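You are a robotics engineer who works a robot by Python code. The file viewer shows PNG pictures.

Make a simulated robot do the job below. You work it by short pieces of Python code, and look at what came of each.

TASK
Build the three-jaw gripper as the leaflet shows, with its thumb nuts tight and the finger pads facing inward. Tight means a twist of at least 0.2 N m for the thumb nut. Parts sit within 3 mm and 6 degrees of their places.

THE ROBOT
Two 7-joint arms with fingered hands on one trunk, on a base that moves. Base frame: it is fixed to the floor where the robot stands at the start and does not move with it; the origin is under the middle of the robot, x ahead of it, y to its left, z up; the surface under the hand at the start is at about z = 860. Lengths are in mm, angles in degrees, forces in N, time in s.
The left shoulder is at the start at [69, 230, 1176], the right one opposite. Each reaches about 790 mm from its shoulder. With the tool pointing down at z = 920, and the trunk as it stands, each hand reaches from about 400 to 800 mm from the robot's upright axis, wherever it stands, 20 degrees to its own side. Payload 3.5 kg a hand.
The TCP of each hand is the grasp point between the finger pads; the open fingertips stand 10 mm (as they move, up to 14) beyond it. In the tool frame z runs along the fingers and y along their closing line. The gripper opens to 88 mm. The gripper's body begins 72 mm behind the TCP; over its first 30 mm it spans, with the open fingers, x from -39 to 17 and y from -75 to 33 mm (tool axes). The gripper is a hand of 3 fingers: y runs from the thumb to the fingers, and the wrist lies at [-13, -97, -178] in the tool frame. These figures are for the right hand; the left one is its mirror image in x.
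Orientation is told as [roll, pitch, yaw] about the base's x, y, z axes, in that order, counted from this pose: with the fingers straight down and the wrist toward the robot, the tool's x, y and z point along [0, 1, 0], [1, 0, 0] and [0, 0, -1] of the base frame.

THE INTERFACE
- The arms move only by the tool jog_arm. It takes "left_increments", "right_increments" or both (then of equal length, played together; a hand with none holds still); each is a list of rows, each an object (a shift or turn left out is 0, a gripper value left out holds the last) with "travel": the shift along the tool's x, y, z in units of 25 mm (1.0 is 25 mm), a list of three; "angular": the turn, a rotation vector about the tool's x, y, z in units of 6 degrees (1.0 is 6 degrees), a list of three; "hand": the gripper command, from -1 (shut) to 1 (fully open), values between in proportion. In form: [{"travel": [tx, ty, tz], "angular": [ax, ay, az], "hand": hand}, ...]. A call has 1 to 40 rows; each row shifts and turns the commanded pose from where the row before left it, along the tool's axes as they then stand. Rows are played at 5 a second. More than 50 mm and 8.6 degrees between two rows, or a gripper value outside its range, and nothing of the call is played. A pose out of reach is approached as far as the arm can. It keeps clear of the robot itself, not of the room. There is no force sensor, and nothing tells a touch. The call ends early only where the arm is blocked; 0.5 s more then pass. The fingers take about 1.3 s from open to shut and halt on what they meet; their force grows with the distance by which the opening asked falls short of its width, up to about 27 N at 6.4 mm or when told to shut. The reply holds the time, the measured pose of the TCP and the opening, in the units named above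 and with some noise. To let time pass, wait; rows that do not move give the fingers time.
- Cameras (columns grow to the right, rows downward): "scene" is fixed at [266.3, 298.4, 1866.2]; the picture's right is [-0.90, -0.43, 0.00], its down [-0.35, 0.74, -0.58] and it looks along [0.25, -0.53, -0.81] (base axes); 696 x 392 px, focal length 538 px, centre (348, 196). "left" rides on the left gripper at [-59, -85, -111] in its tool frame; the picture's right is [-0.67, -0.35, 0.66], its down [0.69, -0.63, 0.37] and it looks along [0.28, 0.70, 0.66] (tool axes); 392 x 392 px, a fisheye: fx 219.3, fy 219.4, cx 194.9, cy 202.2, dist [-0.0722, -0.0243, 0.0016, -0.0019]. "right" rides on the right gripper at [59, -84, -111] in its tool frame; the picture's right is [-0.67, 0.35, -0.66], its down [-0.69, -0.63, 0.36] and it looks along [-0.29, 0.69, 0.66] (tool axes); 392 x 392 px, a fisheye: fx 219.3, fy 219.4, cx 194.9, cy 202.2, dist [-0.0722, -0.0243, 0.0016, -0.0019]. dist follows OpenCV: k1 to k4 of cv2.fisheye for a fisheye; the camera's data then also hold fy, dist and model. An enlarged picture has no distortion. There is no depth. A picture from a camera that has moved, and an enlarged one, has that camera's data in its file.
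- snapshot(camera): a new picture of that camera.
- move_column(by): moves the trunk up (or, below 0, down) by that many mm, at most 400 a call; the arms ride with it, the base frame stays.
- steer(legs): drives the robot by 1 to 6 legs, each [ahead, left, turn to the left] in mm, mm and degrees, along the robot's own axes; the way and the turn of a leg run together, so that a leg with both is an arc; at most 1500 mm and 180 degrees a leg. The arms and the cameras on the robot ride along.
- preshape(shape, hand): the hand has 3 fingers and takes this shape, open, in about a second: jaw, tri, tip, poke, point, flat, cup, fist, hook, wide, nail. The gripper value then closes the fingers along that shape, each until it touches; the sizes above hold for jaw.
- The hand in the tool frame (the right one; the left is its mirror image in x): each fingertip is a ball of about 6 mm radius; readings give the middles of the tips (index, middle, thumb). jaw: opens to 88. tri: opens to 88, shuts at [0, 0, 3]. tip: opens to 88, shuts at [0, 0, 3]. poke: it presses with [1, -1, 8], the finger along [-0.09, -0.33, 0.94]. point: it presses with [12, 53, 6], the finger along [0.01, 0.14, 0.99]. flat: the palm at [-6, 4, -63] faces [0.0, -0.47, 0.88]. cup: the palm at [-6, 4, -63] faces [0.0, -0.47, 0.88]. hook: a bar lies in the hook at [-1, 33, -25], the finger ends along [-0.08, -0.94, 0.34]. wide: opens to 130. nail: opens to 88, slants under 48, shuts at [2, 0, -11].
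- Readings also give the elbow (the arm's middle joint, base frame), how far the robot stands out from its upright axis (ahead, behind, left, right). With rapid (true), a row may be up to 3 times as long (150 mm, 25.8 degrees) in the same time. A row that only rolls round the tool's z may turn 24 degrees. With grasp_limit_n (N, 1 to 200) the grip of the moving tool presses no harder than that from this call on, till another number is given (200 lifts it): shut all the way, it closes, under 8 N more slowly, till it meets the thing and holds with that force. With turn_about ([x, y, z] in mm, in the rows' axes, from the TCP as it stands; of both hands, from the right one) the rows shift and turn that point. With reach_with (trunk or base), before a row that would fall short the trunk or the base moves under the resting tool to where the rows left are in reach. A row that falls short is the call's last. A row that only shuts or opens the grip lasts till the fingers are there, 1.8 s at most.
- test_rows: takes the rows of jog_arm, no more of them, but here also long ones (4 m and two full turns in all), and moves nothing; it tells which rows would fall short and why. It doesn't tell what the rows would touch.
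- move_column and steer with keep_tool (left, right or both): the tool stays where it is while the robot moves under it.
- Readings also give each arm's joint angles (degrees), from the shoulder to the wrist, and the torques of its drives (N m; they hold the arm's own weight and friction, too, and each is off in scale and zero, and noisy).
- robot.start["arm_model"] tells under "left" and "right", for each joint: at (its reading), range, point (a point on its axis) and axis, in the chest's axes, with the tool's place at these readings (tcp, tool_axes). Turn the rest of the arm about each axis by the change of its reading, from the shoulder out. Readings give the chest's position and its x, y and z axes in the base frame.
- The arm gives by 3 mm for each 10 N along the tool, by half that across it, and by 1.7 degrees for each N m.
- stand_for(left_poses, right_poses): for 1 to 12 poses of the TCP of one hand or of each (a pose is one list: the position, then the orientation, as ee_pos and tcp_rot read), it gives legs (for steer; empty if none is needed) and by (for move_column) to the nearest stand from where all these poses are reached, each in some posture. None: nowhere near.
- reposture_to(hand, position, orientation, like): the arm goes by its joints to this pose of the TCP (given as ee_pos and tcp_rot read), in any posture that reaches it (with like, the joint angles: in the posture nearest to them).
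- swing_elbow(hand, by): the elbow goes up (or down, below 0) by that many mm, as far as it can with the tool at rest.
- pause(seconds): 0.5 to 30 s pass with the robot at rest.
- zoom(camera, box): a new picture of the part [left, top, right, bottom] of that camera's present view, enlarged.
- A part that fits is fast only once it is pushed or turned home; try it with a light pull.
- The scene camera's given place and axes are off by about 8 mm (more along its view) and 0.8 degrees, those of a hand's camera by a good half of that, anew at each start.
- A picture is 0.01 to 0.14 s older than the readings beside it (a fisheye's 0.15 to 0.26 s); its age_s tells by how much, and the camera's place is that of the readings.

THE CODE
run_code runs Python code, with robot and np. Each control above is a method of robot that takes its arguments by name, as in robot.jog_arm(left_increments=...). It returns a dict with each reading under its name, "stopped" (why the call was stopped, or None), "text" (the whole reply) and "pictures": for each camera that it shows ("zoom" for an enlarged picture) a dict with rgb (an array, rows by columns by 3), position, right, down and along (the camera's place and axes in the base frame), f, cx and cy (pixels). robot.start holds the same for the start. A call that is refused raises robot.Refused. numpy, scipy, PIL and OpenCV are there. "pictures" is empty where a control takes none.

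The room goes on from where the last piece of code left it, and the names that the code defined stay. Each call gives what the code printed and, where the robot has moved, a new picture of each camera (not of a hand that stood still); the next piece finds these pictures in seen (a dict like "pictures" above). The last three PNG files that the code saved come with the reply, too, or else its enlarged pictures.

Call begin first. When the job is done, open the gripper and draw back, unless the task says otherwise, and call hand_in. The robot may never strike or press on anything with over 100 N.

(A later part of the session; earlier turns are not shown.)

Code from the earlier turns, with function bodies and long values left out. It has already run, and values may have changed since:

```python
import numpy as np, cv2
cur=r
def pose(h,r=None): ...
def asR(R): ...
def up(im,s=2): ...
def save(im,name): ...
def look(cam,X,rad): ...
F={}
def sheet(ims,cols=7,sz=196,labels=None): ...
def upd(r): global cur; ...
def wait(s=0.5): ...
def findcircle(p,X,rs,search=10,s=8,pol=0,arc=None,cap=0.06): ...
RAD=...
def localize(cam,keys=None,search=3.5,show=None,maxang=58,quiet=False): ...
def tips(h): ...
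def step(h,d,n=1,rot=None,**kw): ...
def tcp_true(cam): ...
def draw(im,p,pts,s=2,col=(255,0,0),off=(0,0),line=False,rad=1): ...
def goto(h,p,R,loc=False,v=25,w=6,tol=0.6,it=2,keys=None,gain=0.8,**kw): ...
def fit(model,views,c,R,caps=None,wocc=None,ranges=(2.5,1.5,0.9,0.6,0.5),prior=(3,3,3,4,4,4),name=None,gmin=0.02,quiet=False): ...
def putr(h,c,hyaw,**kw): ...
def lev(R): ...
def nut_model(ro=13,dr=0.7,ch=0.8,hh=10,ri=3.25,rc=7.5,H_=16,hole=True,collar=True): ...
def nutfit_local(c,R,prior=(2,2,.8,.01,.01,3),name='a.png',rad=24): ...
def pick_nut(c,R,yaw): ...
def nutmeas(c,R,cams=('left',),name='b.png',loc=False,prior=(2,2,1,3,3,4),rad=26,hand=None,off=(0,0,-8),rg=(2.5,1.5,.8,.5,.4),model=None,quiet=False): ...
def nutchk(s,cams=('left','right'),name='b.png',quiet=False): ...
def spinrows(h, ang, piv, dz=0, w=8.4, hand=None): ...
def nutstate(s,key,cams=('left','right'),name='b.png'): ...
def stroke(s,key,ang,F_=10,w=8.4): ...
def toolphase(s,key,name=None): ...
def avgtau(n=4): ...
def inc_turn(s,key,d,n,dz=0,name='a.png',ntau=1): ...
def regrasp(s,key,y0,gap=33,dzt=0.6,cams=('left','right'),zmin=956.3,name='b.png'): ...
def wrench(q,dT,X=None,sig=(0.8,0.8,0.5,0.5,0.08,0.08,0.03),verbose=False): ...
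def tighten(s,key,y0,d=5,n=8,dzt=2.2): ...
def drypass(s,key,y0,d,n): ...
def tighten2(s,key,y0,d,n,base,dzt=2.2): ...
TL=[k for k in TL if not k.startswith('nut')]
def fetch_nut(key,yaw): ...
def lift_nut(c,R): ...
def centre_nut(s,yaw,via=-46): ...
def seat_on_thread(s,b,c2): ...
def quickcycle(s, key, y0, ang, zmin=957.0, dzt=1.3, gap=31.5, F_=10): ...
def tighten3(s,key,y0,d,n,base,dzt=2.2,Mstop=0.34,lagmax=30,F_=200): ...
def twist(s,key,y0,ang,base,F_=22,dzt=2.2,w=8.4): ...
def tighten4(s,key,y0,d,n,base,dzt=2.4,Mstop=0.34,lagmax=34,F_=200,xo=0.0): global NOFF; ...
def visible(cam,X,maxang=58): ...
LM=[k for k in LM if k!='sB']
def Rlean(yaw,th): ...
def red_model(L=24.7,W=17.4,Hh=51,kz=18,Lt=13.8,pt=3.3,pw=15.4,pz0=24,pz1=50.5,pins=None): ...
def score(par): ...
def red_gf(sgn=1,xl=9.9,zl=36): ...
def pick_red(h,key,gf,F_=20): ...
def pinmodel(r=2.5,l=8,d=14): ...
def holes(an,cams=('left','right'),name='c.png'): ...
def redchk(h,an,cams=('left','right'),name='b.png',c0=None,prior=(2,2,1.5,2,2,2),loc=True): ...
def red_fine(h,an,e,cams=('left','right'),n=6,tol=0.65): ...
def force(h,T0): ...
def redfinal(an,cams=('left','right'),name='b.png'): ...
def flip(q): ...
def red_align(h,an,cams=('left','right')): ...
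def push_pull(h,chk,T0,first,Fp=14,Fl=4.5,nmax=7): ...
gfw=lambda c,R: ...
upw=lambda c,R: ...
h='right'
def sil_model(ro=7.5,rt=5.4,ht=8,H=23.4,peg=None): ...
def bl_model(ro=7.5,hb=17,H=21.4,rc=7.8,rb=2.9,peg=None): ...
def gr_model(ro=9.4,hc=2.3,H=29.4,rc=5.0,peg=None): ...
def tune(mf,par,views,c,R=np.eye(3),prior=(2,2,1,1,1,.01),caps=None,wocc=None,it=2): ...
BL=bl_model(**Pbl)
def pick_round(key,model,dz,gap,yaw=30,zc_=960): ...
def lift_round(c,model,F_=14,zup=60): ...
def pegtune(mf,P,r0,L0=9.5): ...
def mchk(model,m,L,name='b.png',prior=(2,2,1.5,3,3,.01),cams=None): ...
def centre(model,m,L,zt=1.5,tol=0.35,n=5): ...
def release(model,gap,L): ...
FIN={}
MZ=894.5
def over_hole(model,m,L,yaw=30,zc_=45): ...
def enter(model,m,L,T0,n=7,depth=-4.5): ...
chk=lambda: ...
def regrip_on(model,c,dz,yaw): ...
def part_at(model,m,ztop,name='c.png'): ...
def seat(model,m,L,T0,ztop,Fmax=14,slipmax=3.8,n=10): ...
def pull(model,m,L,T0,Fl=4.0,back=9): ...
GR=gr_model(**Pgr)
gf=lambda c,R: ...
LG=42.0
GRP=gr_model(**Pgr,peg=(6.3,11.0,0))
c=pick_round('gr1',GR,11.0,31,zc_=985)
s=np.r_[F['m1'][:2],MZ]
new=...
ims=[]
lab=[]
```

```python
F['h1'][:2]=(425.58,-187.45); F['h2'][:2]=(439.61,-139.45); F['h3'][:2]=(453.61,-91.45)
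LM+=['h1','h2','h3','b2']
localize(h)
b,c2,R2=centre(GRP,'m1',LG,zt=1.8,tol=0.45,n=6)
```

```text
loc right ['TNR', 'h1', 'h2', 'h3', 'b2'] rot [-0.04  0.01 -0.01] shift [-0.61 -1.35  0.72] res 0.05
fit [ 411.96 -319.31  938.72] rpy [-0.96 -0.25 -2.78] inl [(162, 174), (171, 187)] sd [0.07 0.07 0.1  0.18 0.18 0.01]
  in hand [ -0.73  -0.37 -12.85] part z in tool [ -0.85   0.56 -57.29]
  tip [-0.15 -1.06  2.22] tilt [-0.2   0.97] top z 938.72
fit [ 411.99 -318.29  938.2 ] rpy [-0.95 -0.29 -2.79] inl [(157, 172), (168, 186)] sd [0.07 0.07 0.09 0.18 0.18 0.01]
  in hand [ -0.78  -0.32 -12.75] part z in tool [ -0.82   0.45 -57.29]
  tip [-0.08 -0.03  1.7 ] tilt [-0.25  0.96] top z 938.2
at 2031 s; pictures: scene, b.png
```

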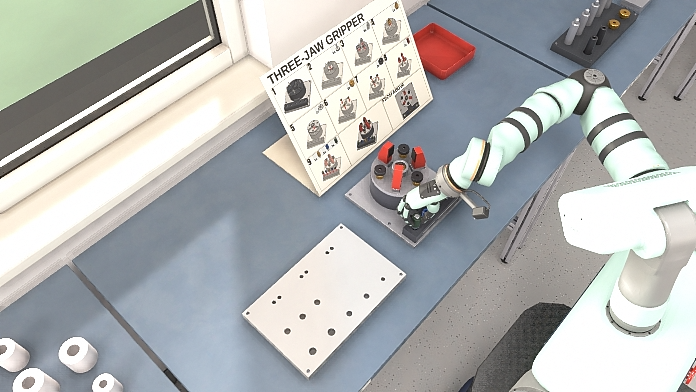

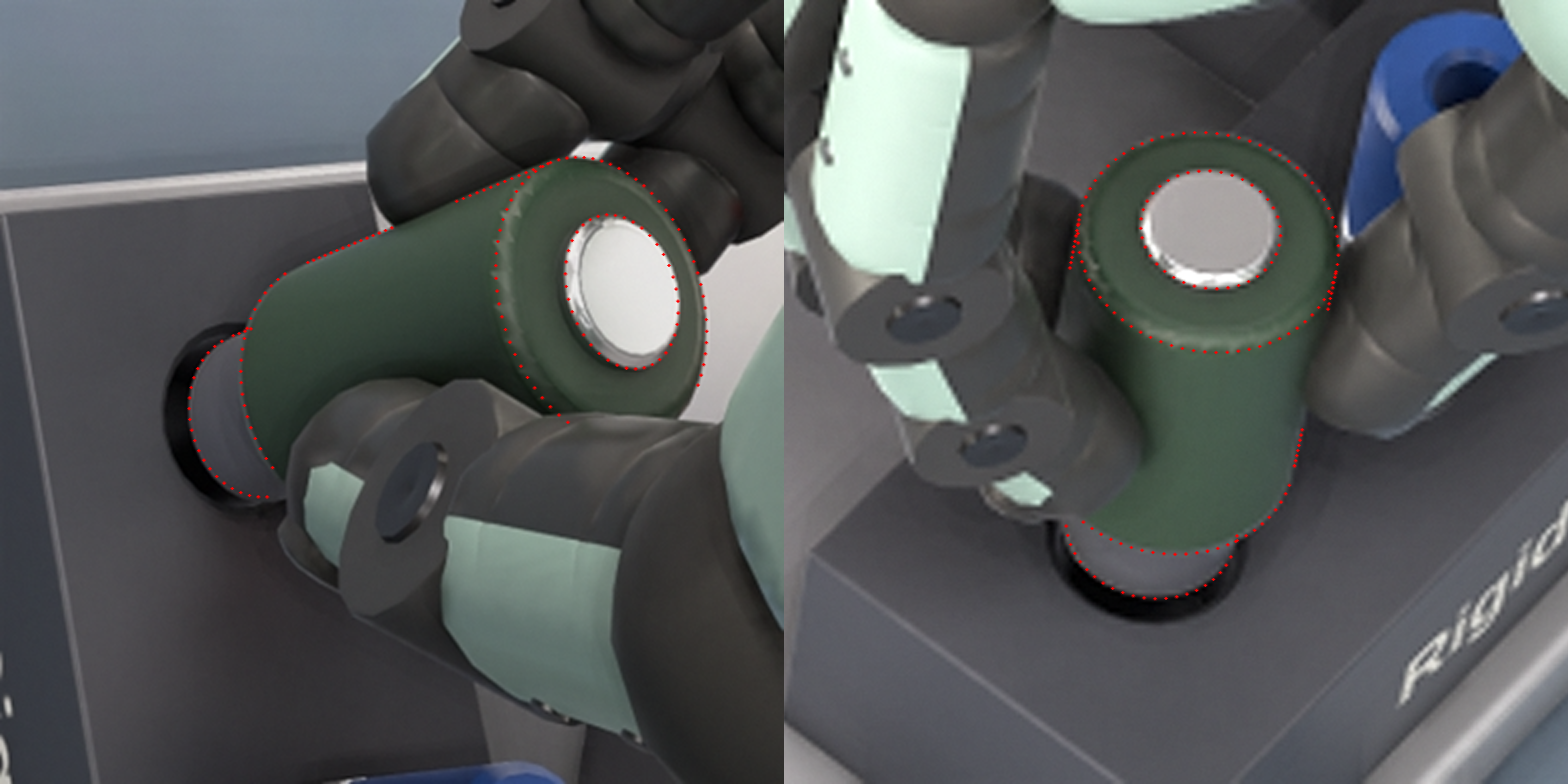

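```python
T0=avgtau(3)
ok,b=enter(GRP,'m1',LG,T0); print(ok,b)
if ok: print(seat(GRP,'m1',LG,T0,925.3,Fmax=15,slipmax=4))
```

```text
fit [ 411.7  -318.51  938.13] rpy [-0.56 -0.93 -2.79] inl [(163, 178), (165, 190)] sd [0.07 0.07 0.1  0.18 0.2  0.01]
  in hand [ -0.85  -0.69 -12.69] part z in tool [ -0.83  -0.3  -57.29]
  tip [0.11 0.   1.64] tilt [-0.9   0.61] top z 938.13
fit [ 412.35 -318.31  936.22] rpy [-0.44 -0.93 -2.79] inl [(146, 157), (142, 170)] sd [0.08 0.08 0.1  0.22 0.23 0.01]
  in hand [ -0.82  -0.69 -12.66] part z in tool [ -0.92  -0.35 -57.29]
  tip [ 0.76  0.3  -0.27] tilt [-0.9   0.48] top z 936.22
   force [ 0.2 -0.8  0.9]
fit [ 411.26 -320.02  934.74] rpy [ 2.04 -0.51 -2.85] inl [(140, 152), (155, 168)] sd [0.07 0.07 0.1  0.24 0.24 0.01]
  in hand [ -1.41  -0.81 -12.73] part z in tool [ -3.29  -1.18 -57.19]
  tip [-0.55  0.41 -1.73] tilt [-0.61 -2.02] top z 934.74
   force [-0.5 -1.6 -2. ]
fit [ 412.12 -318.95  933.54] rpy [ 0.71  0.17 -2.83] inl [(135, 145), (152, 160)] sd [0.07 0.08 0.1  0.25 0.25 0.01]
  in hand [ -1.22  -0.45 -12.95] part z in tool [ -2.53   0.07 -57.24]
  tip [-0.23  0.54 -2.96] tilt [ 0.14 -0.72] top z 933.54
   force [ 0.8  0.  -3.5]
fit [ 412.24 -318.89  931.75] rpy [ 0.63  0.59 -2.86] inl [(130, 139), (147, 158)] sd [0.08 0.08 0.1  0.26 0.26 0.01]
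  in hand [ -1.73   0.02 -12.91] part z in tool [ -2.69   0.39 -57.24]
  tip [-0.42  0.56 -4.74] tilt [ 0.56 -0.66] top z 931.75
   force [-0.8 -1.2 -2.5]
True [-0.42  0.56 -4.74]
fit [ 412.23 -318.88  931.81] rpy [ 0.58  0.59 -2.86] inl [(127, 139), (144, 159)] sd [0.08 0.07 0.1  0.26 0.25 0.01]
  in hand [ -1.72   0.01 -12.97] part z in tool [ -2.65   0.42 -57.24]
  tip [-0.43  0.52 -4.69] tilt [ 0.56 -0.61] top z 931.81
fit [ 412.04 -318.64  931.17] rpy [ 0.23  0.43 -2.8 ] inl [(131, 146), (149, 162)] sd [0.08 0.08 0.1  0.25 0.26 0.01]
  in hand [ -1.29   0.04 -13.31] part z in tool [ -2.24   0.6  -57.25]
  tip [-0.52  0.5  -5.33] tilt [ 0.41 -0.25] top z 931.17
   force [-1.3 -1.5 -3.7] slip 0.4
fit [ 412.29 -317.87  930.49] rpy [-0.84  0.57 -2.85] inl [(136, 147), (147, 162)] sd [0.08 0.08 0.1  0.24 0.27 0.01]
  in hand [ -1.12   0.24 -13.43] part z in tool [ -1.36   1.18 -57.27]
  tip [-0.41  0.5  -6.  ] tilt [0.62 0.81] top z 930.49
   force [-0.2  0.  -6.5] slip 0.52
fit [ 412.69 -317.96  929.77] rpy [-0.94  1.22 -2.85] inl [(124, 142), (150, 159)] sd [0.08 0.08 0.11 0.27 0.26 0.01]
  in hand [ -0.95   0.11 -14.05] part z in tool [ -1.63   1.9  -57.25]
  tip [-0.49  0.35 -6.71] tilt [1.27 0.88] top z 929.77
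   force [ 1.2  0.  -9.9] slip 1.14
fit [ 412.11 -318.44  929.1 ] rpy [-0.08  0.32 -2.81] inl [(124, 134), (147, 158)] sd [0.08 0.08 0.1  0.26 0.27 0.01]
  in hand [ -0.83  -0.31 -13.69] part z in tool [ -1.92   0.75 -57.26]
  tip [-0.38  0.47 -7.39] tilt [0.32 0.07] top z 929.1
   force [-1.  -1.3 -9.2] slip 0.78
fit [ 412.53 -318.65  925.06] rpy [ 0.14  0.87 -2.83] inl [(128, 142), (148, 162)] sd [0.08 0.08 0.1  0.25 0.28 0.01]
  in hand [ -0.66  -0.51 -13.54] part z in tool [ -2.42   1.12 -57.24]
  tip [ -0.35   0.44 -11.43] tilt [ 0.87 -0.18] top z 925.06
   force [ 0.5 -0.7 -8.6] slip 0.63
fit [ 412.33 -318.82  925.06] rpy [ 0.32  0.63 -2.89] inl [(126, 137), (149, 160)] sd [0.08 0.07 0.1  0.25 0.28 0.01]
  in hand [ -1.13  -0.67 -14.04] part z in tool [ -2.46   0.84 -57.24]
  tip [ -0.37   0.4  -11.44] tilt [ 0.61 -0.35] top z 925.06
   force [  0.9   0.4 -12. ] slip 1.13
(np.float64(925.057197208689), array([  0.92,   0.42, -12.03]))
at 2043 s; pictures: scene, right, b.png
```

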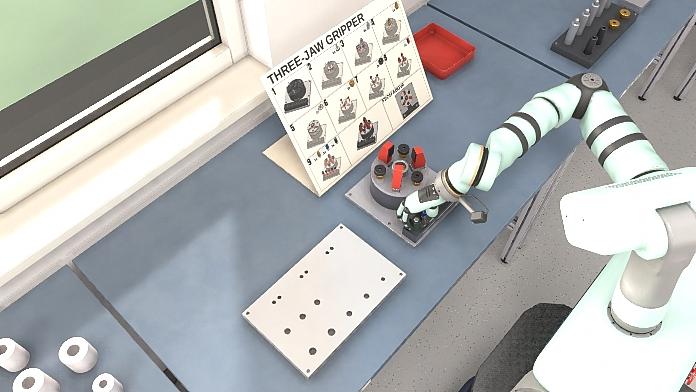

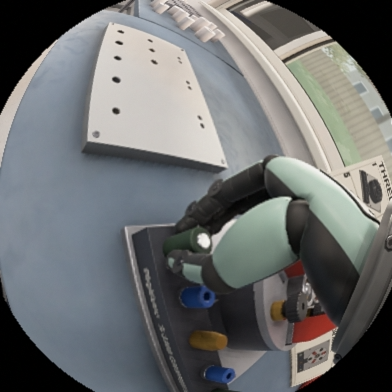

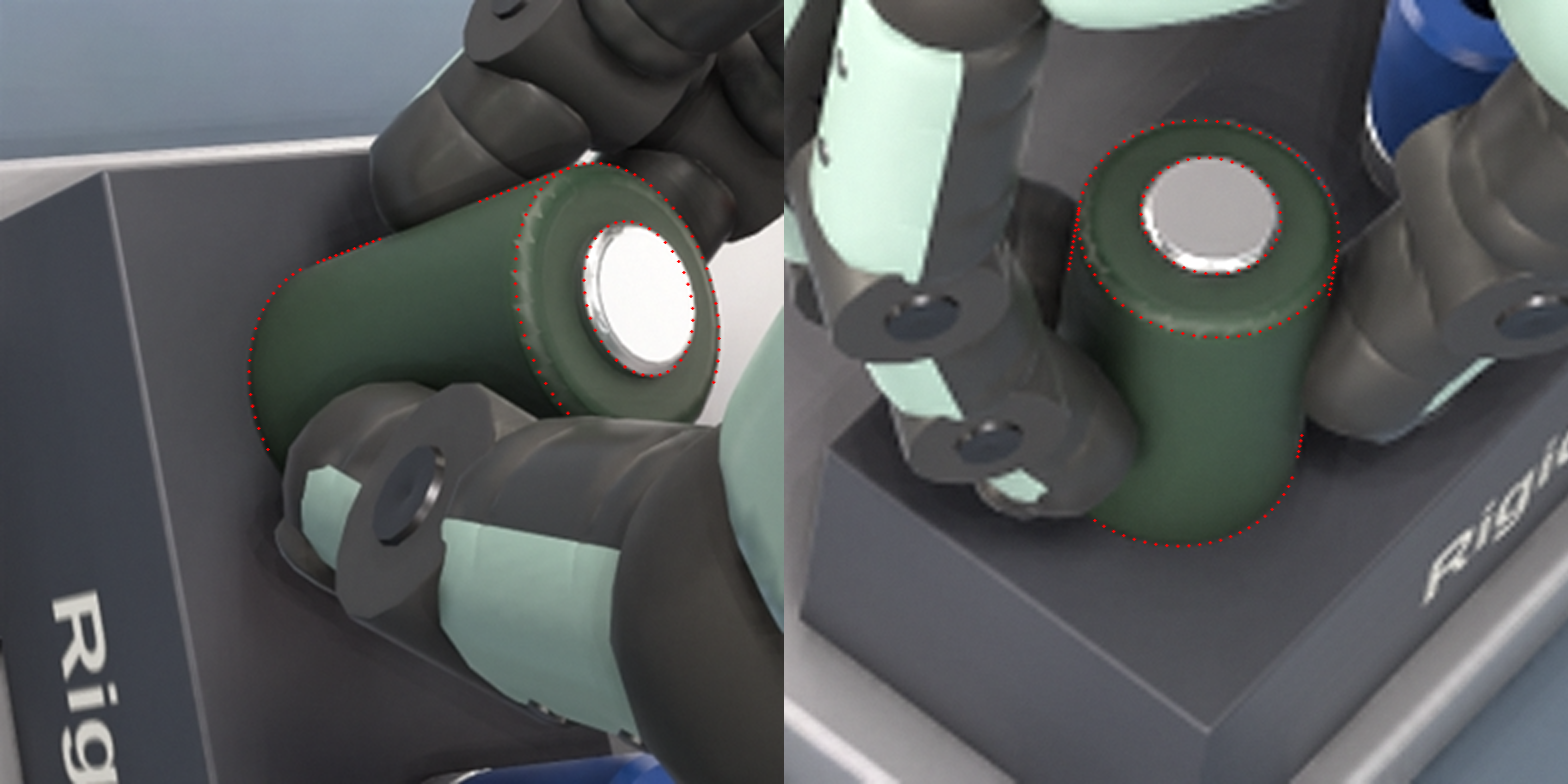

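```python
print(pull(GRP,'m1',LG,T0,back=9))
FIN['m1']=release(GR,25,30)
```

```text
fit [ 412.34 -318.82  925.05] rpy [ 0.33  0.66 -2.89] inl [(128, 137), (152, 160)] sd [0.08 0.07 0.1  0.26 0.27 0.01]
  in hand [ -1.13  -0.66 -14.03] part z in tool [ -2.48   0.86 -57.24]
  tip [ -0.38   0.41 -11.45] tilt [ 0.64 -0.36] top z 925.05
   force [-2.  -2.7 -5.9]
   force [-1.2 -3.1 -1.6]
   force [-2.3 -1.9  0.3]
fit [ 412.15 -319.17  925.18] rpy [ 0.81  0.45 -2.82] inl [(132, 142), (147, 159)] sd [0.08 0.08 0.1  0.25 0.27 0.01]
  in hand [ -1.12  -0.34 -12.62] part z in tool [ -2.72   0.31 -57.23]
  tip [ -0.4    0.4  -11.31] tilt [ 0.41 -0.83] top z 925.18
   force [-0.6 -0.7  3.7]
fit [ 412.09 -319.14  925.15] rpy [ 0.8   0.32 -2.82] inl [(137, 148), (155, 166)] sd [0.07 0.07 0.1  0.25 0.24 0.01]
  in hand [ -1.16  -0.31 -12.3 ] part z in tool [ -2.63   0.16 -57.24]
  tip [ -0.37   0.41 -11.35] tilt [ 0.28 -0.81] top z 925.15
   force [-1.4 -1.1  8.7]
fit [ 412.37 -319.93  925.49] rpy [ 1.98  0.65 -2.78] inl [(128, 141), (149, 158)] sd [0.07 0.08 0.1  0.26 0.26 0.01]
  in hand [ -1.53  -0.46 -11.47] part z in tool [ -3.77  -0.14 -57.18]
  tip [ -0.29   0.5  -10.98] tilt [ 0.56 -2.01] top z 925.49
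PULL 8.7 N rose 0.45
back [ 0.9 -1.1 -6.5]
fit [ 413.29 -319.7   925.36] rpy [ 2.52  2.44 -2.84] inl [(115, 140), (151, 163)] sd [0.08 0.08 0.11 0.4  0.3  0.01]
  in hand [ -1.8   -0.39 -13.59] part z in tool [ -5.17   1.25 -57.05]
  tip [ -0.66   1.19 -11.07] tilt [ 2.31 -2.63] top z 925.36
(np.float64(8.651460294463806), np.float64(0.44661454362847053), np.float64(925.355205005393))
right gap 23.4 [[7.1, 18.4, 2.9], [-7.5, 18.1, 3.2], [-1.3, -19.4, 3.1]]
fit [ 413.17 -319.71  925.07] rpy [2.22 1.83 0.04] inl [(190, 219), (187, 222)] sd [0.08 0.07 0.13 0.28 0.27 0.01]
at 2055 s; pictures: scene, right, b.png, c.png
```

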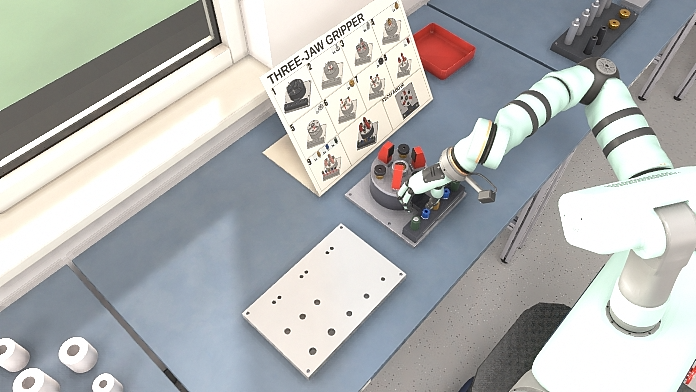

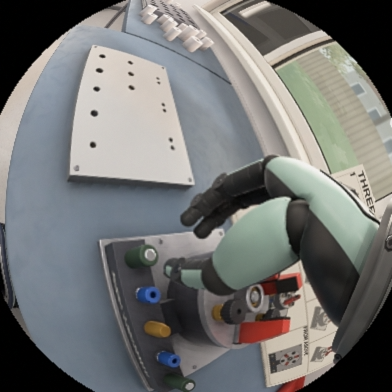

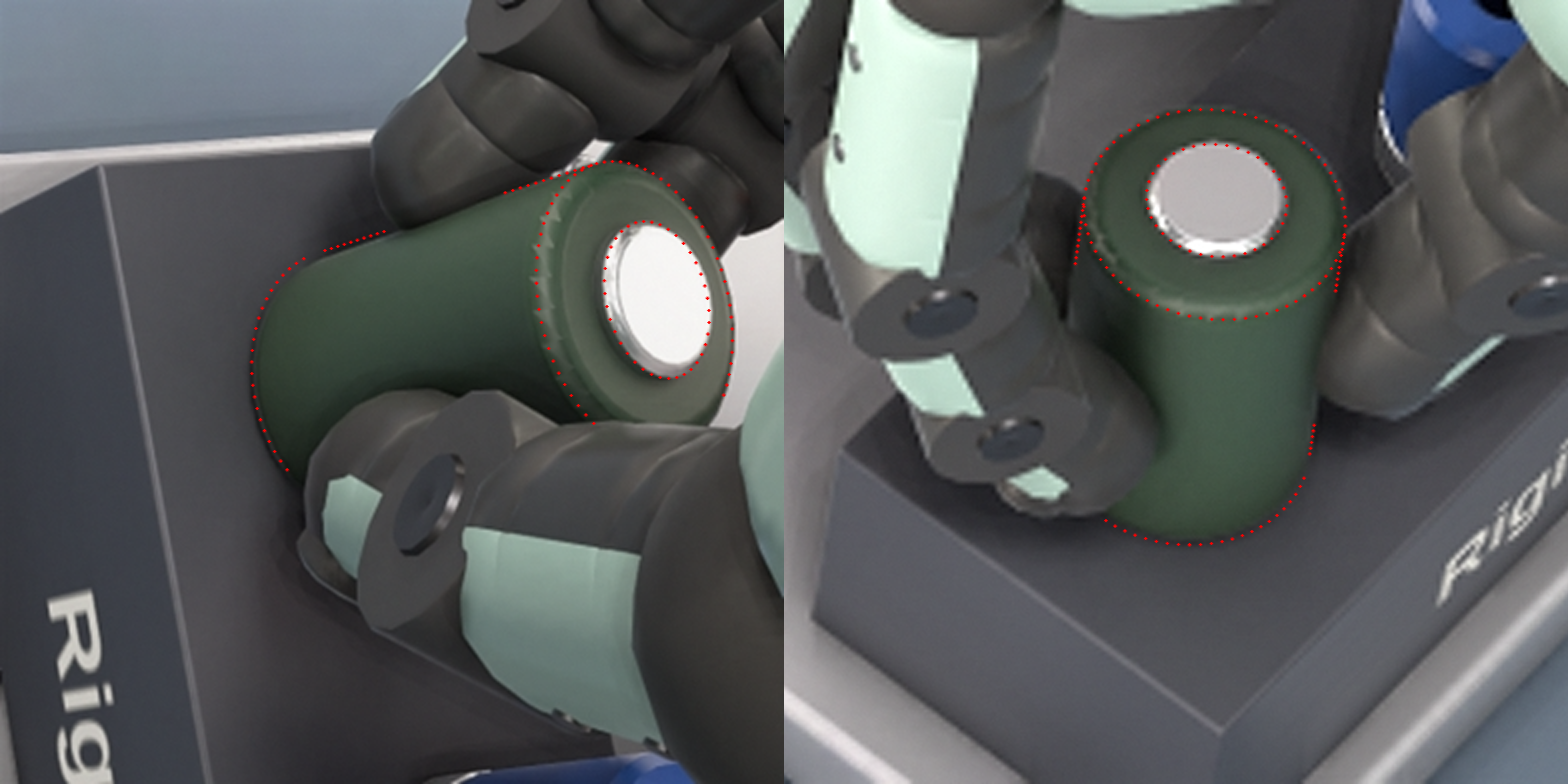

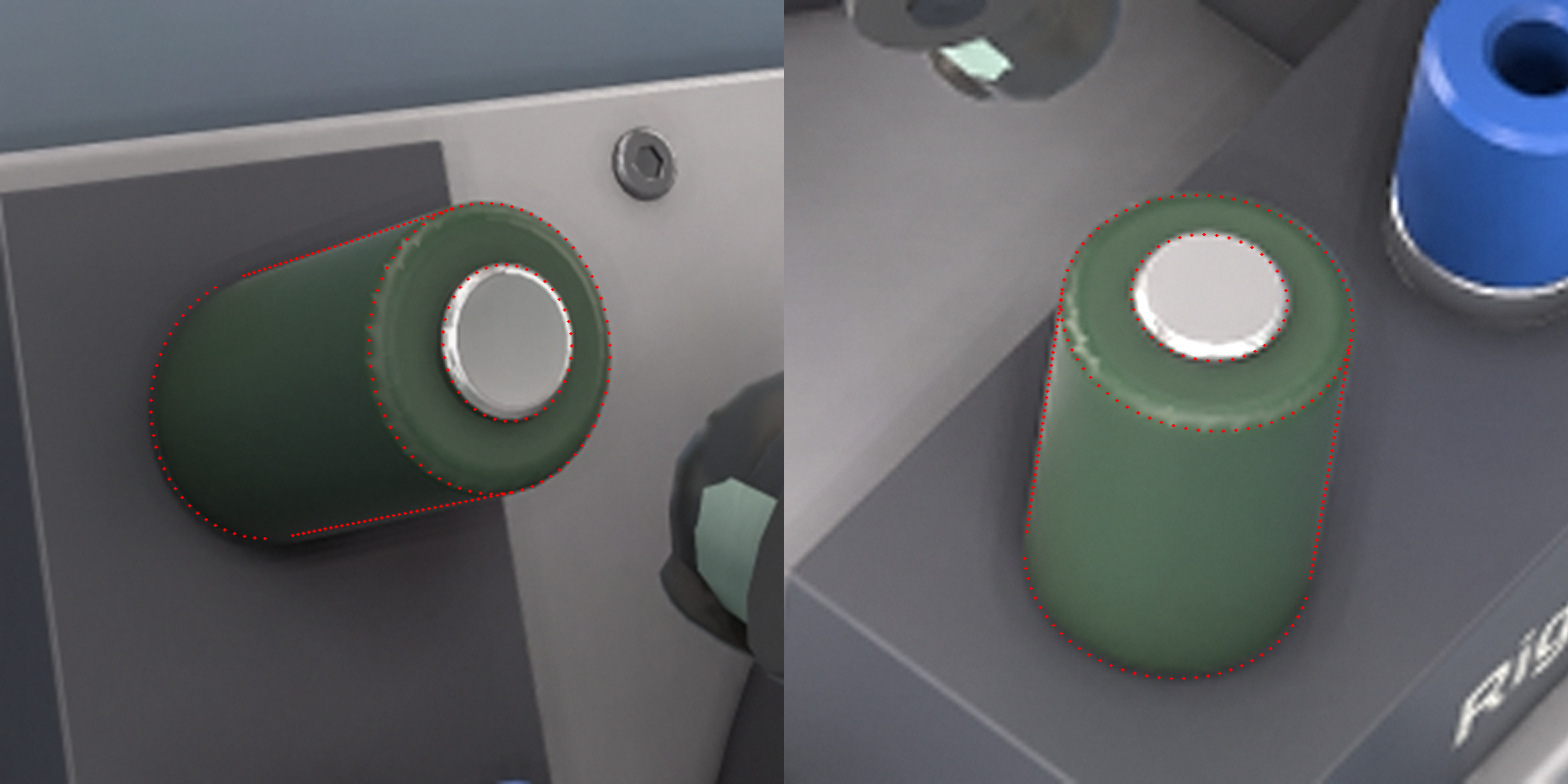

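```python
goto(h,(400,-305,985),27,it=1)
upd(robot.preshape(shape='poke',hand='right')); wait(); tips(h)
c=FIN['m1'][0]
goto(h,(c[0],c[1],c[2]+8+14),27,it=1); wait(); localize(h); localize('scene'); tips(h)
p,Rt=tcp_true(h); X=p+Rt@[1,-1,8]; print(X)
vw=[look(k,c+[0,0,5],30) for k in (h,'scene')]
ims=[]
for v in vw:
    im=up(v['rgb'],2); draw(im,v,np.array([X,X+Rt@[0,0,-6]]+[X+Rt@[0.5,2,-5.6]+6*np.array([np.cos(t),np.sin(t),0]) for t in np.arange(0,6.28,.3)])); ims.append(im[:,304:1088] if v['cam']=='scene' else im)
save(np.hstack(ims),'a.png')
```

```text
right at [ 398.92 -302.65  985.02] [ 0.16 -0.2  26.73] err [-1.08  2.35  0.02] q [101.4, 60.8, -67.2, 125.8, 97.6, -77.2, 71.8]
right gap 0.0 [[2.1, 1.6, 2.9], [-8.3, -3.8, -39.1], [6.4, -2.9, -34.8]]
right at [ 414.25 -321.2   947.3 ] [ 0.18  0.48 27.24] err [ 1.08 -1.49  0.23] q [95.2, 60.7, -68.2, 123.2, 92.3, -73.5, 65.9]
loc right ['TNR', 'h1', 'h2', 'h3', 'b2'] rot [ 0.07 -0.03 -0.02] shift [ 0.33  0.76 -0.03] res 0.06
loc scene ['FL', 'NL', 'TFR', 'TNR', 'TFL', 'h1', 'h2', 'h3'] rot [-0.02  0.    0.02] shift [ 0.03  0.25 -0.04] res 0.1
right gap 0.0 [[2.1, 1.6, 2.9], [-7.6, -3.7, -40.0], [4.9, -3.4, -34.3]]
[ 413.36 -320.03  939.26]
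at 2059 s; pictures: scene, right, a.png
```

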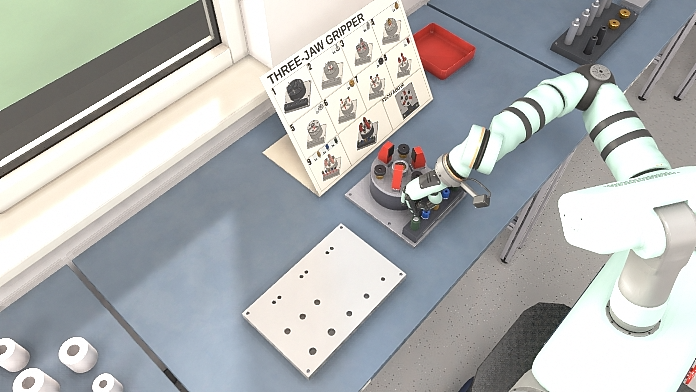

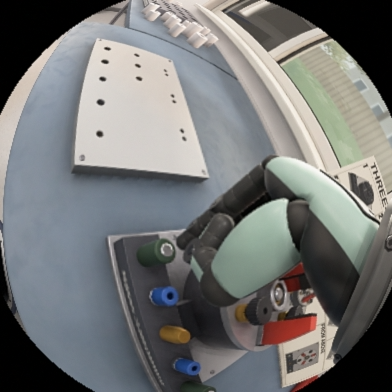

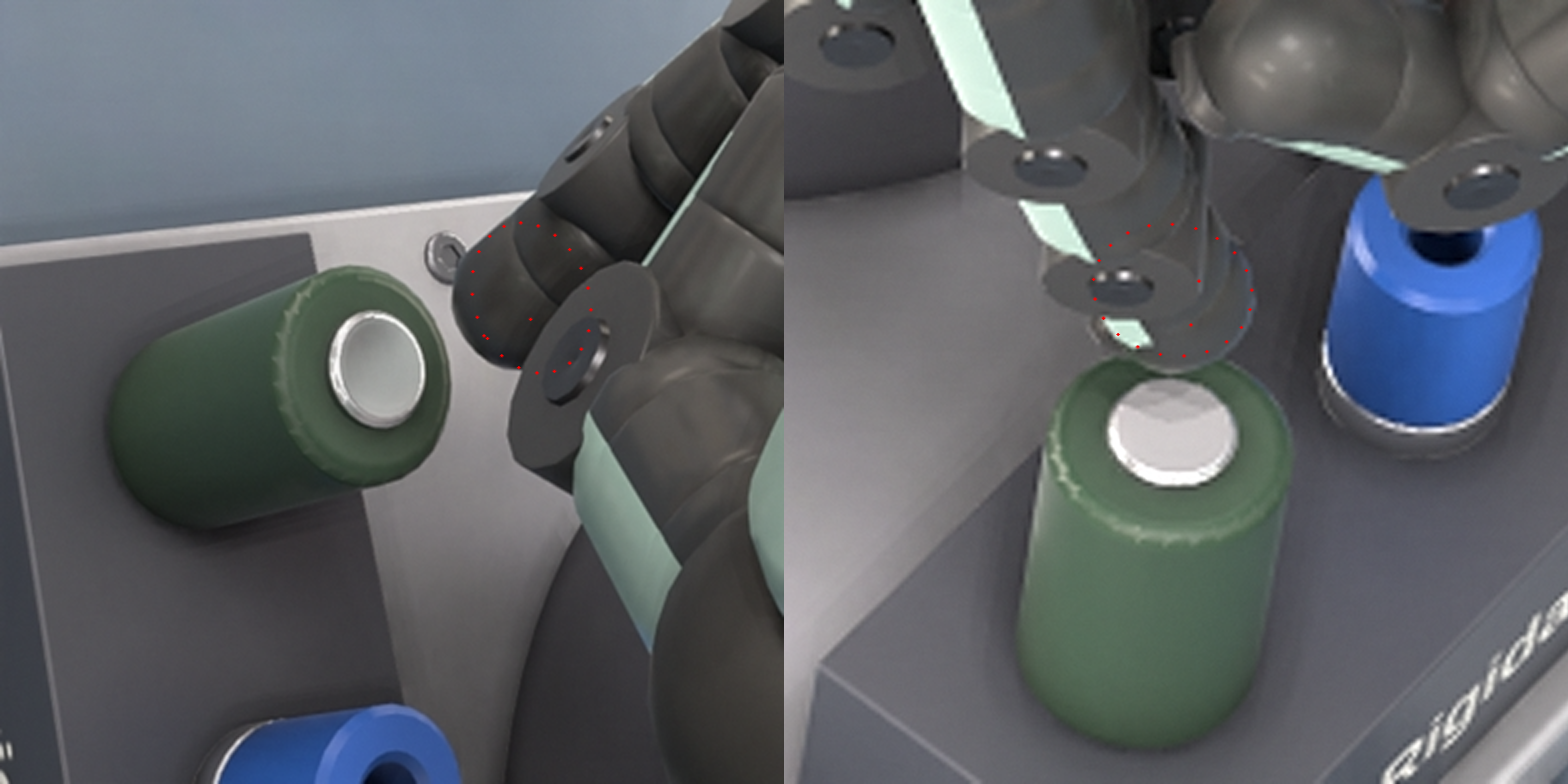

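```python
def top_press(m,model,ztop,Fp=17,yaw=27,dip=0):
    Rt=asR(yaw); X=np.r_[F[m][:2],ztop]; off=np.array([1.8,0.8,9.0])
    p,_=pose(h)
    goto(h,np.r_[(X-Rt@off)[:2],max(p[2],955)],Rt,it=1)
    goto(h,X+[0,0,4]-Rt@off,Rt,it=3,loc=True,tol=0.7)
    T0=avgtau(3); z0=pose(h)[0][2]
    step(h,(0,0,-6),n=3); wait(); f=force(h,T0); print('   ',f.round(1),pose(h)[0])
    for i in range(7):
        if f[2]<-Fp or np.linalg.norm(f[:2])>7 or z0-pose(h)[0][2]>11+dip: break
        step(h,(0,0,-2),n=2); wait(); f=force(h,T0); print('   ',f.round(1),pose(h)[0])
    v=[look(k,X-[0,0,5],26)['rgb'] for k in (h,'scene')]; save(np.hstack([v[0],v[1][:,152:544]]),'b.png')
    step(h,(0,0,12),n=4); step(h,(0,0,965-pose(h)[0][2]-3),n=2); wait()
    for k in (h,'scene'): localize(k,quiet=True)
    c,R=fit(model,[look(k,X-[0,0,12],24) for k in (h,'scene')],X,np.eye(3),prior=(2,2,1.5,3,3,.01),name='c.png')
    print(m,'off',(c[:2]-F[m][:2]),'top',c[2].round(2),'tilt',R[:2,2]*57.3); return c,R
FIN['m1']=top_press('m1',GR,925.1)
```

```text
right at [ 412.87 -322.28  955.3 ] [-0.52 -0.11 27.14] err [ 0.51 -1.36  0.3 ] q [96.1, 61.5, -67.8, 124.0, 93.1, -74.1, 66.3]
right at [ 412.6  -321.12  937.58] [ 0.01  0.11 26.8 ] err [ 0.24 -0.2  -0.52] q [93.9, 60.7, -68.7, 124.2, 89.8, -73.2, 67.3]
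    [-0.8 -0.7 -2.8] [ 412.5 -323.   932.3]
    [ 0.1 -1.7 -6.2] [ 413.3 -321.7  931.4]
    [  0.7  -0.5 -12. ] [ 412.4 -320.5  929.9]
    [  0.7  -0.5 -15.3] [ 412.5 -320.5  930.3]
    [  2.   -1.1 -20.6] [ 412.4 -320.6  929.9]
fit [ 412.48 -318.73  925.21] rpy [0.23 0.75 0.  ] inl [(211, 220), (191, 221)] sd [0.08 0.07 0.12 0.21 0.22 0.01]
m1 off [0.23 0.22] top 925.21 tilt [ 0.75 -0.23]
at 2073 s; pictures: scene, right, b.png, c.png
```

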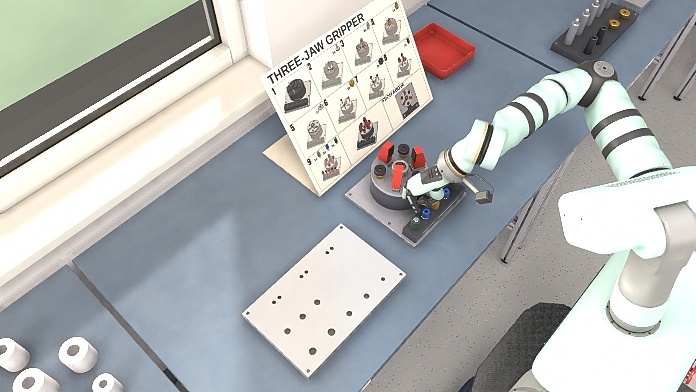

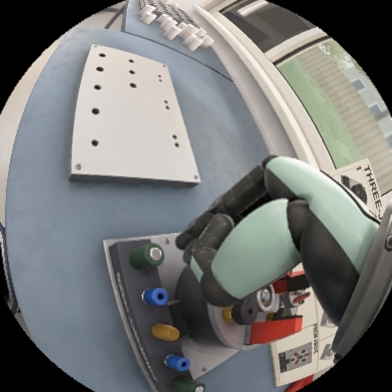

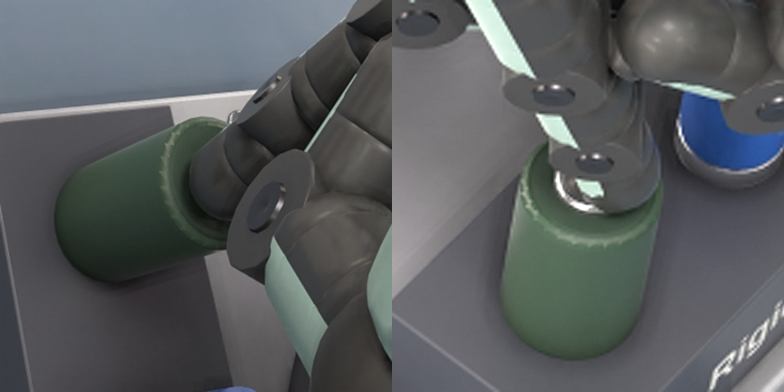

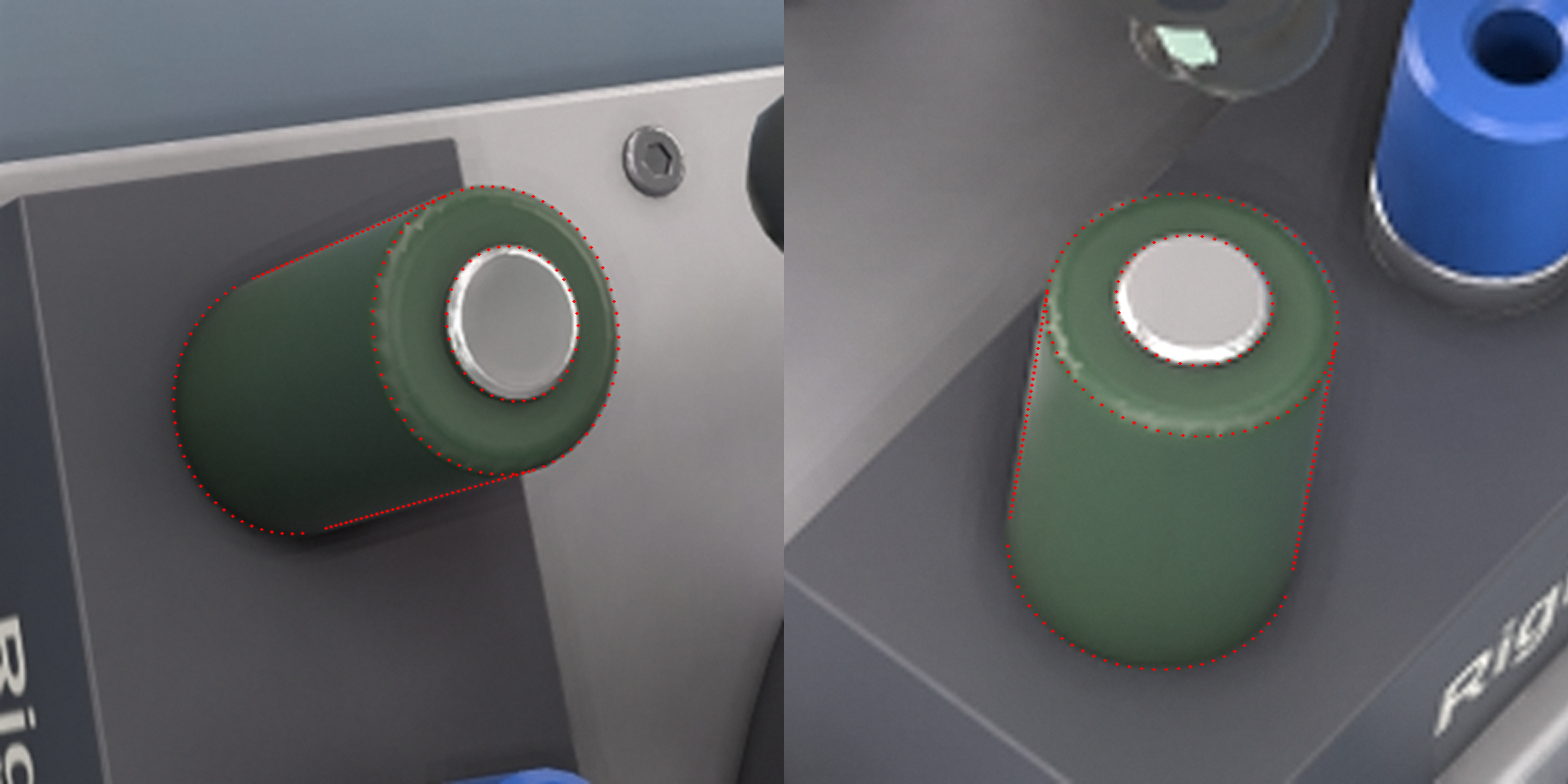

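```python
LM.remove('b2')
FIN['m2']=top_press('m2',BL,916.9,dip=2)
F['b2']=FIN['m2'][0]-[0,0,1]; LM.append('b2')
FIN['m4']=top_press('m4',BL,917.0,dip=2)
F['b4']=FIN['m4'][0]-[0,0,1]; LM.append('b4')
```

```text
right at [ 401.95 -356.2   962.42] [ 0.05 -0.38 27.22] err [-0.6  -1.66 -0.58] q [93.7, 68.7, -65.5, 126.2, 96.2, -71.5, 60.1]
right at [ 402.61 -354.6   930.33] [-0.04  0.25 27.29] err [ 0.06 -0.07  0.43] q [90.0, 67.0, -67.1, 126.3, 90.6, -70.1, 60.8]
    [-0.3  0.1 -2. ] [ 402.  -355.1  923.3]
    [ 0.2  0.6 -6.7] [ 401.5 -354.4  922.6]
    [-0.4  0.7 -8.3] [ 401.9 -354.2  922.5]
    [  1.3  -0.4 -12.7] [ 400.4 -355.5  923.5]
    [  3.7   1.  -18.6] [ 400.7 -355.4  923.6]
fit [ 403.74 -352.39  917.1 ] rpy [-0.29  3.02 -0.01] inl [(173, 177), (158, 180)] sd [0.07 0.07 0.11 0.35 0.36 0.01]
m2 off [1.29 0.17] top 917.1 tilt [3.02 0.29]
right at [ 385.28 -422.76  960.83] [ 0.02  0.37 26.8 ] err [ 2.38 -1.04 -3.17] q [87.8, 81.1, -62.2, 126.8, 102.8, -66.4, 45.5]
right at [ 382.58 -421.18  931.18] [ 0.01 -0.1  26.83] err [-0.32  0.54  1.18] q [83.3, 80.2, -63.2, 128.4, 95.3, -63.1, 46.9]
    [-1.9 -0.5 -2.5] [ 383.5 -419.1  925.4]
    [-0.3 -1.8 -7. ] [ 384.5 -419.5  925. ]
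    [ 0.8 -1.2 -8.9] [ 383.5 -420.8  924.2]
    [ -0.   -0.9 -14.4] [ 383.8 -420.3  925.1]
    [  0.2  -0.9 -17.4] [ 383.9 -420.1  924.6]
fit [ 382.9  -419.54  916.98] rpy [-0.31 -0.02  0.  ] inl [(171, 177), (160, 180)] sd [0.07 0.07 0.11 0.36 0.37 0.01]
m4 off [0.1  0.22] top 916.98 tilt [-0.02  0.31]
at 2103 s; pictures: scene, right, b.png, c.png
```

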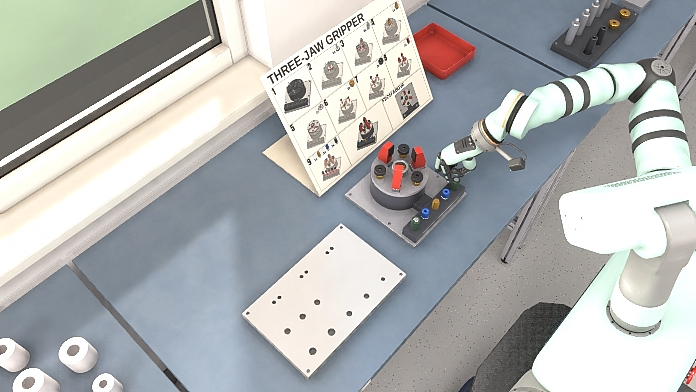

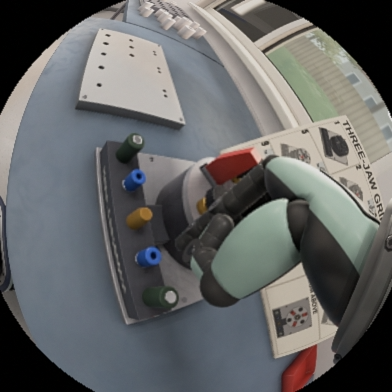

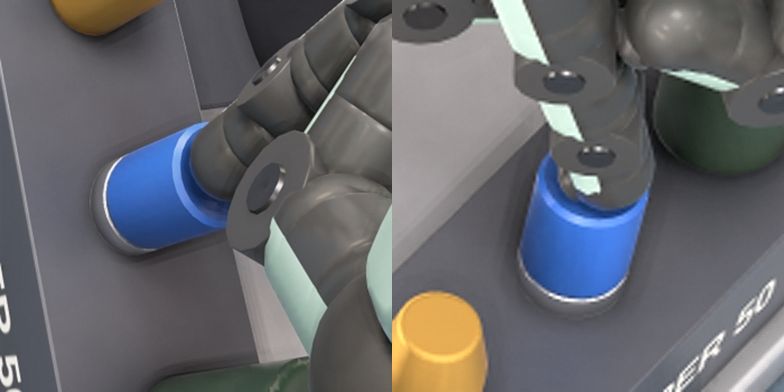

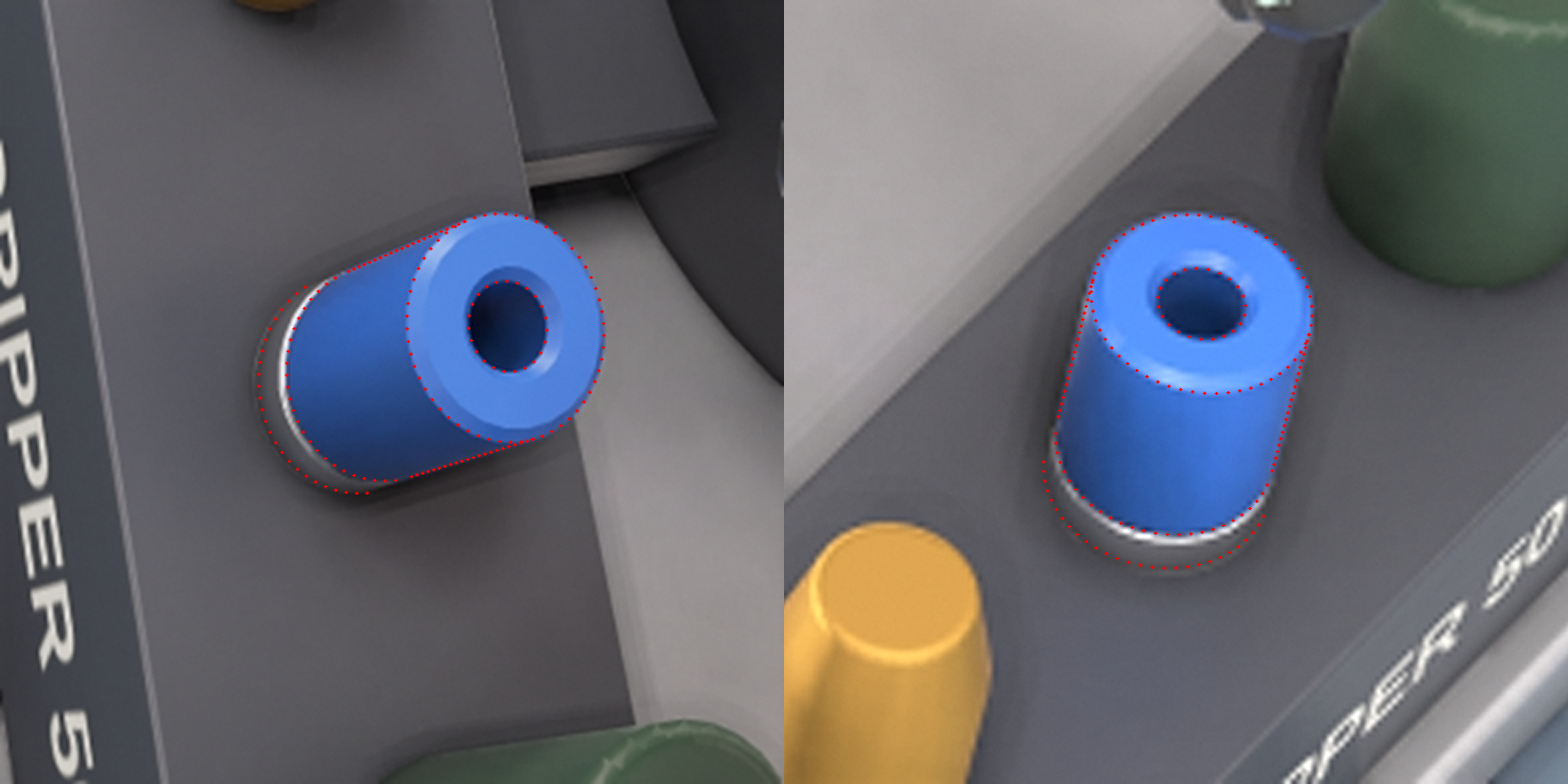

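```python
FIN['m5']=top_press('m5',GR,925.0)
LM.remove('b2')
F['m2x']=F['m2']+[-1.5,0,0]
FIN['m2']=top_press('m2x',BL,916.9,Fp=12,dip=2); print(FIN['m2'][0][:2]-F['m2'][:2])
```

```text
right at [ 373.65 -453.58  959.97] [-0.17 -0.19 27.31] err [ 0.53  1.8  -0.33] q [84.1, 87.4, -60.5, 127.1, 105.7, -62.5, 36.9]
right at [ 373.8  -456.3   938.48] [-0.22 -0.1  26.77] err [ 0.68 -0.92  0.48] q [81.0, 86.7, -61.5, 127.5, 100.9, -60.0, 37.4]
    [ 0.6  0.2 -0.4] [ 375.3 -456.3  932.4]
    [-0.5 -0.5 -2.3] [ 374.8 -456.7  931.9]
    [-0.9  0.  -6.8] [ 375.5 -455.9  931. ]
    [  2.3   1.2 -11. ] [ 375.2 -456.   931.3]
    [  0.2   2.  -16.4] [ 375.5 -455.9  931. ]
    [  1.7   2.9 -21.7] [ 375.3 -456.   931.1]
fit [ 373.46 -453.13  925.15] rpy [0.15 1.09 0.  ] inl [(207, 219), (183, 222)] sd [0.06 0.06 0.09 0.21 0.23 0.01]
m5 off [0.45 0.28] top 925.15 tilt [ 1.09 -0.15]
right at [ 401.29 -354.78  959.15] [ 0.26  0.12 27.17] err [ 0.23 -0.25 -1.75] q [93.2, 68.3, -65.9, 125.8, 96.1, -71.4, 60.0]
right at [ 400.74 -354.65  930.49] [-0.05 -0.15 26.88] err [-0.31 -0.12  0.59] q [89.3, 67.2, -67.2, 126.9, 89.1, -69.7, 61.8]
    [-0.3 -0.2 -1.2] [ 401.1 -353.5  926.6]
    [-0.4 -1.  -1.8] [ 401.  -353.1  926.2]
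    [-1.  -1.8 -5.7] [ 400.6 -352.5  924.8]
    [ -0.6   0.5 -11. ] [ 401.  -351.9  924.2]
    [  0.1   0.7 -14.7] [ 400.5 -353.1  924.8]
fit [ 403.19 -351.9   917.16] rpy [-1.08  1.95 -0.02] inl [(170, 177), (155, 180)] sd [0.07 0.07 0.11 0.36 0.36 0.01]
m2x off [2.24 0.66] top 917.16 tilt [1.95 1.08]
[0.74 0.66]
at 2133 s; pictures: scene, right, b.png, c.png
```

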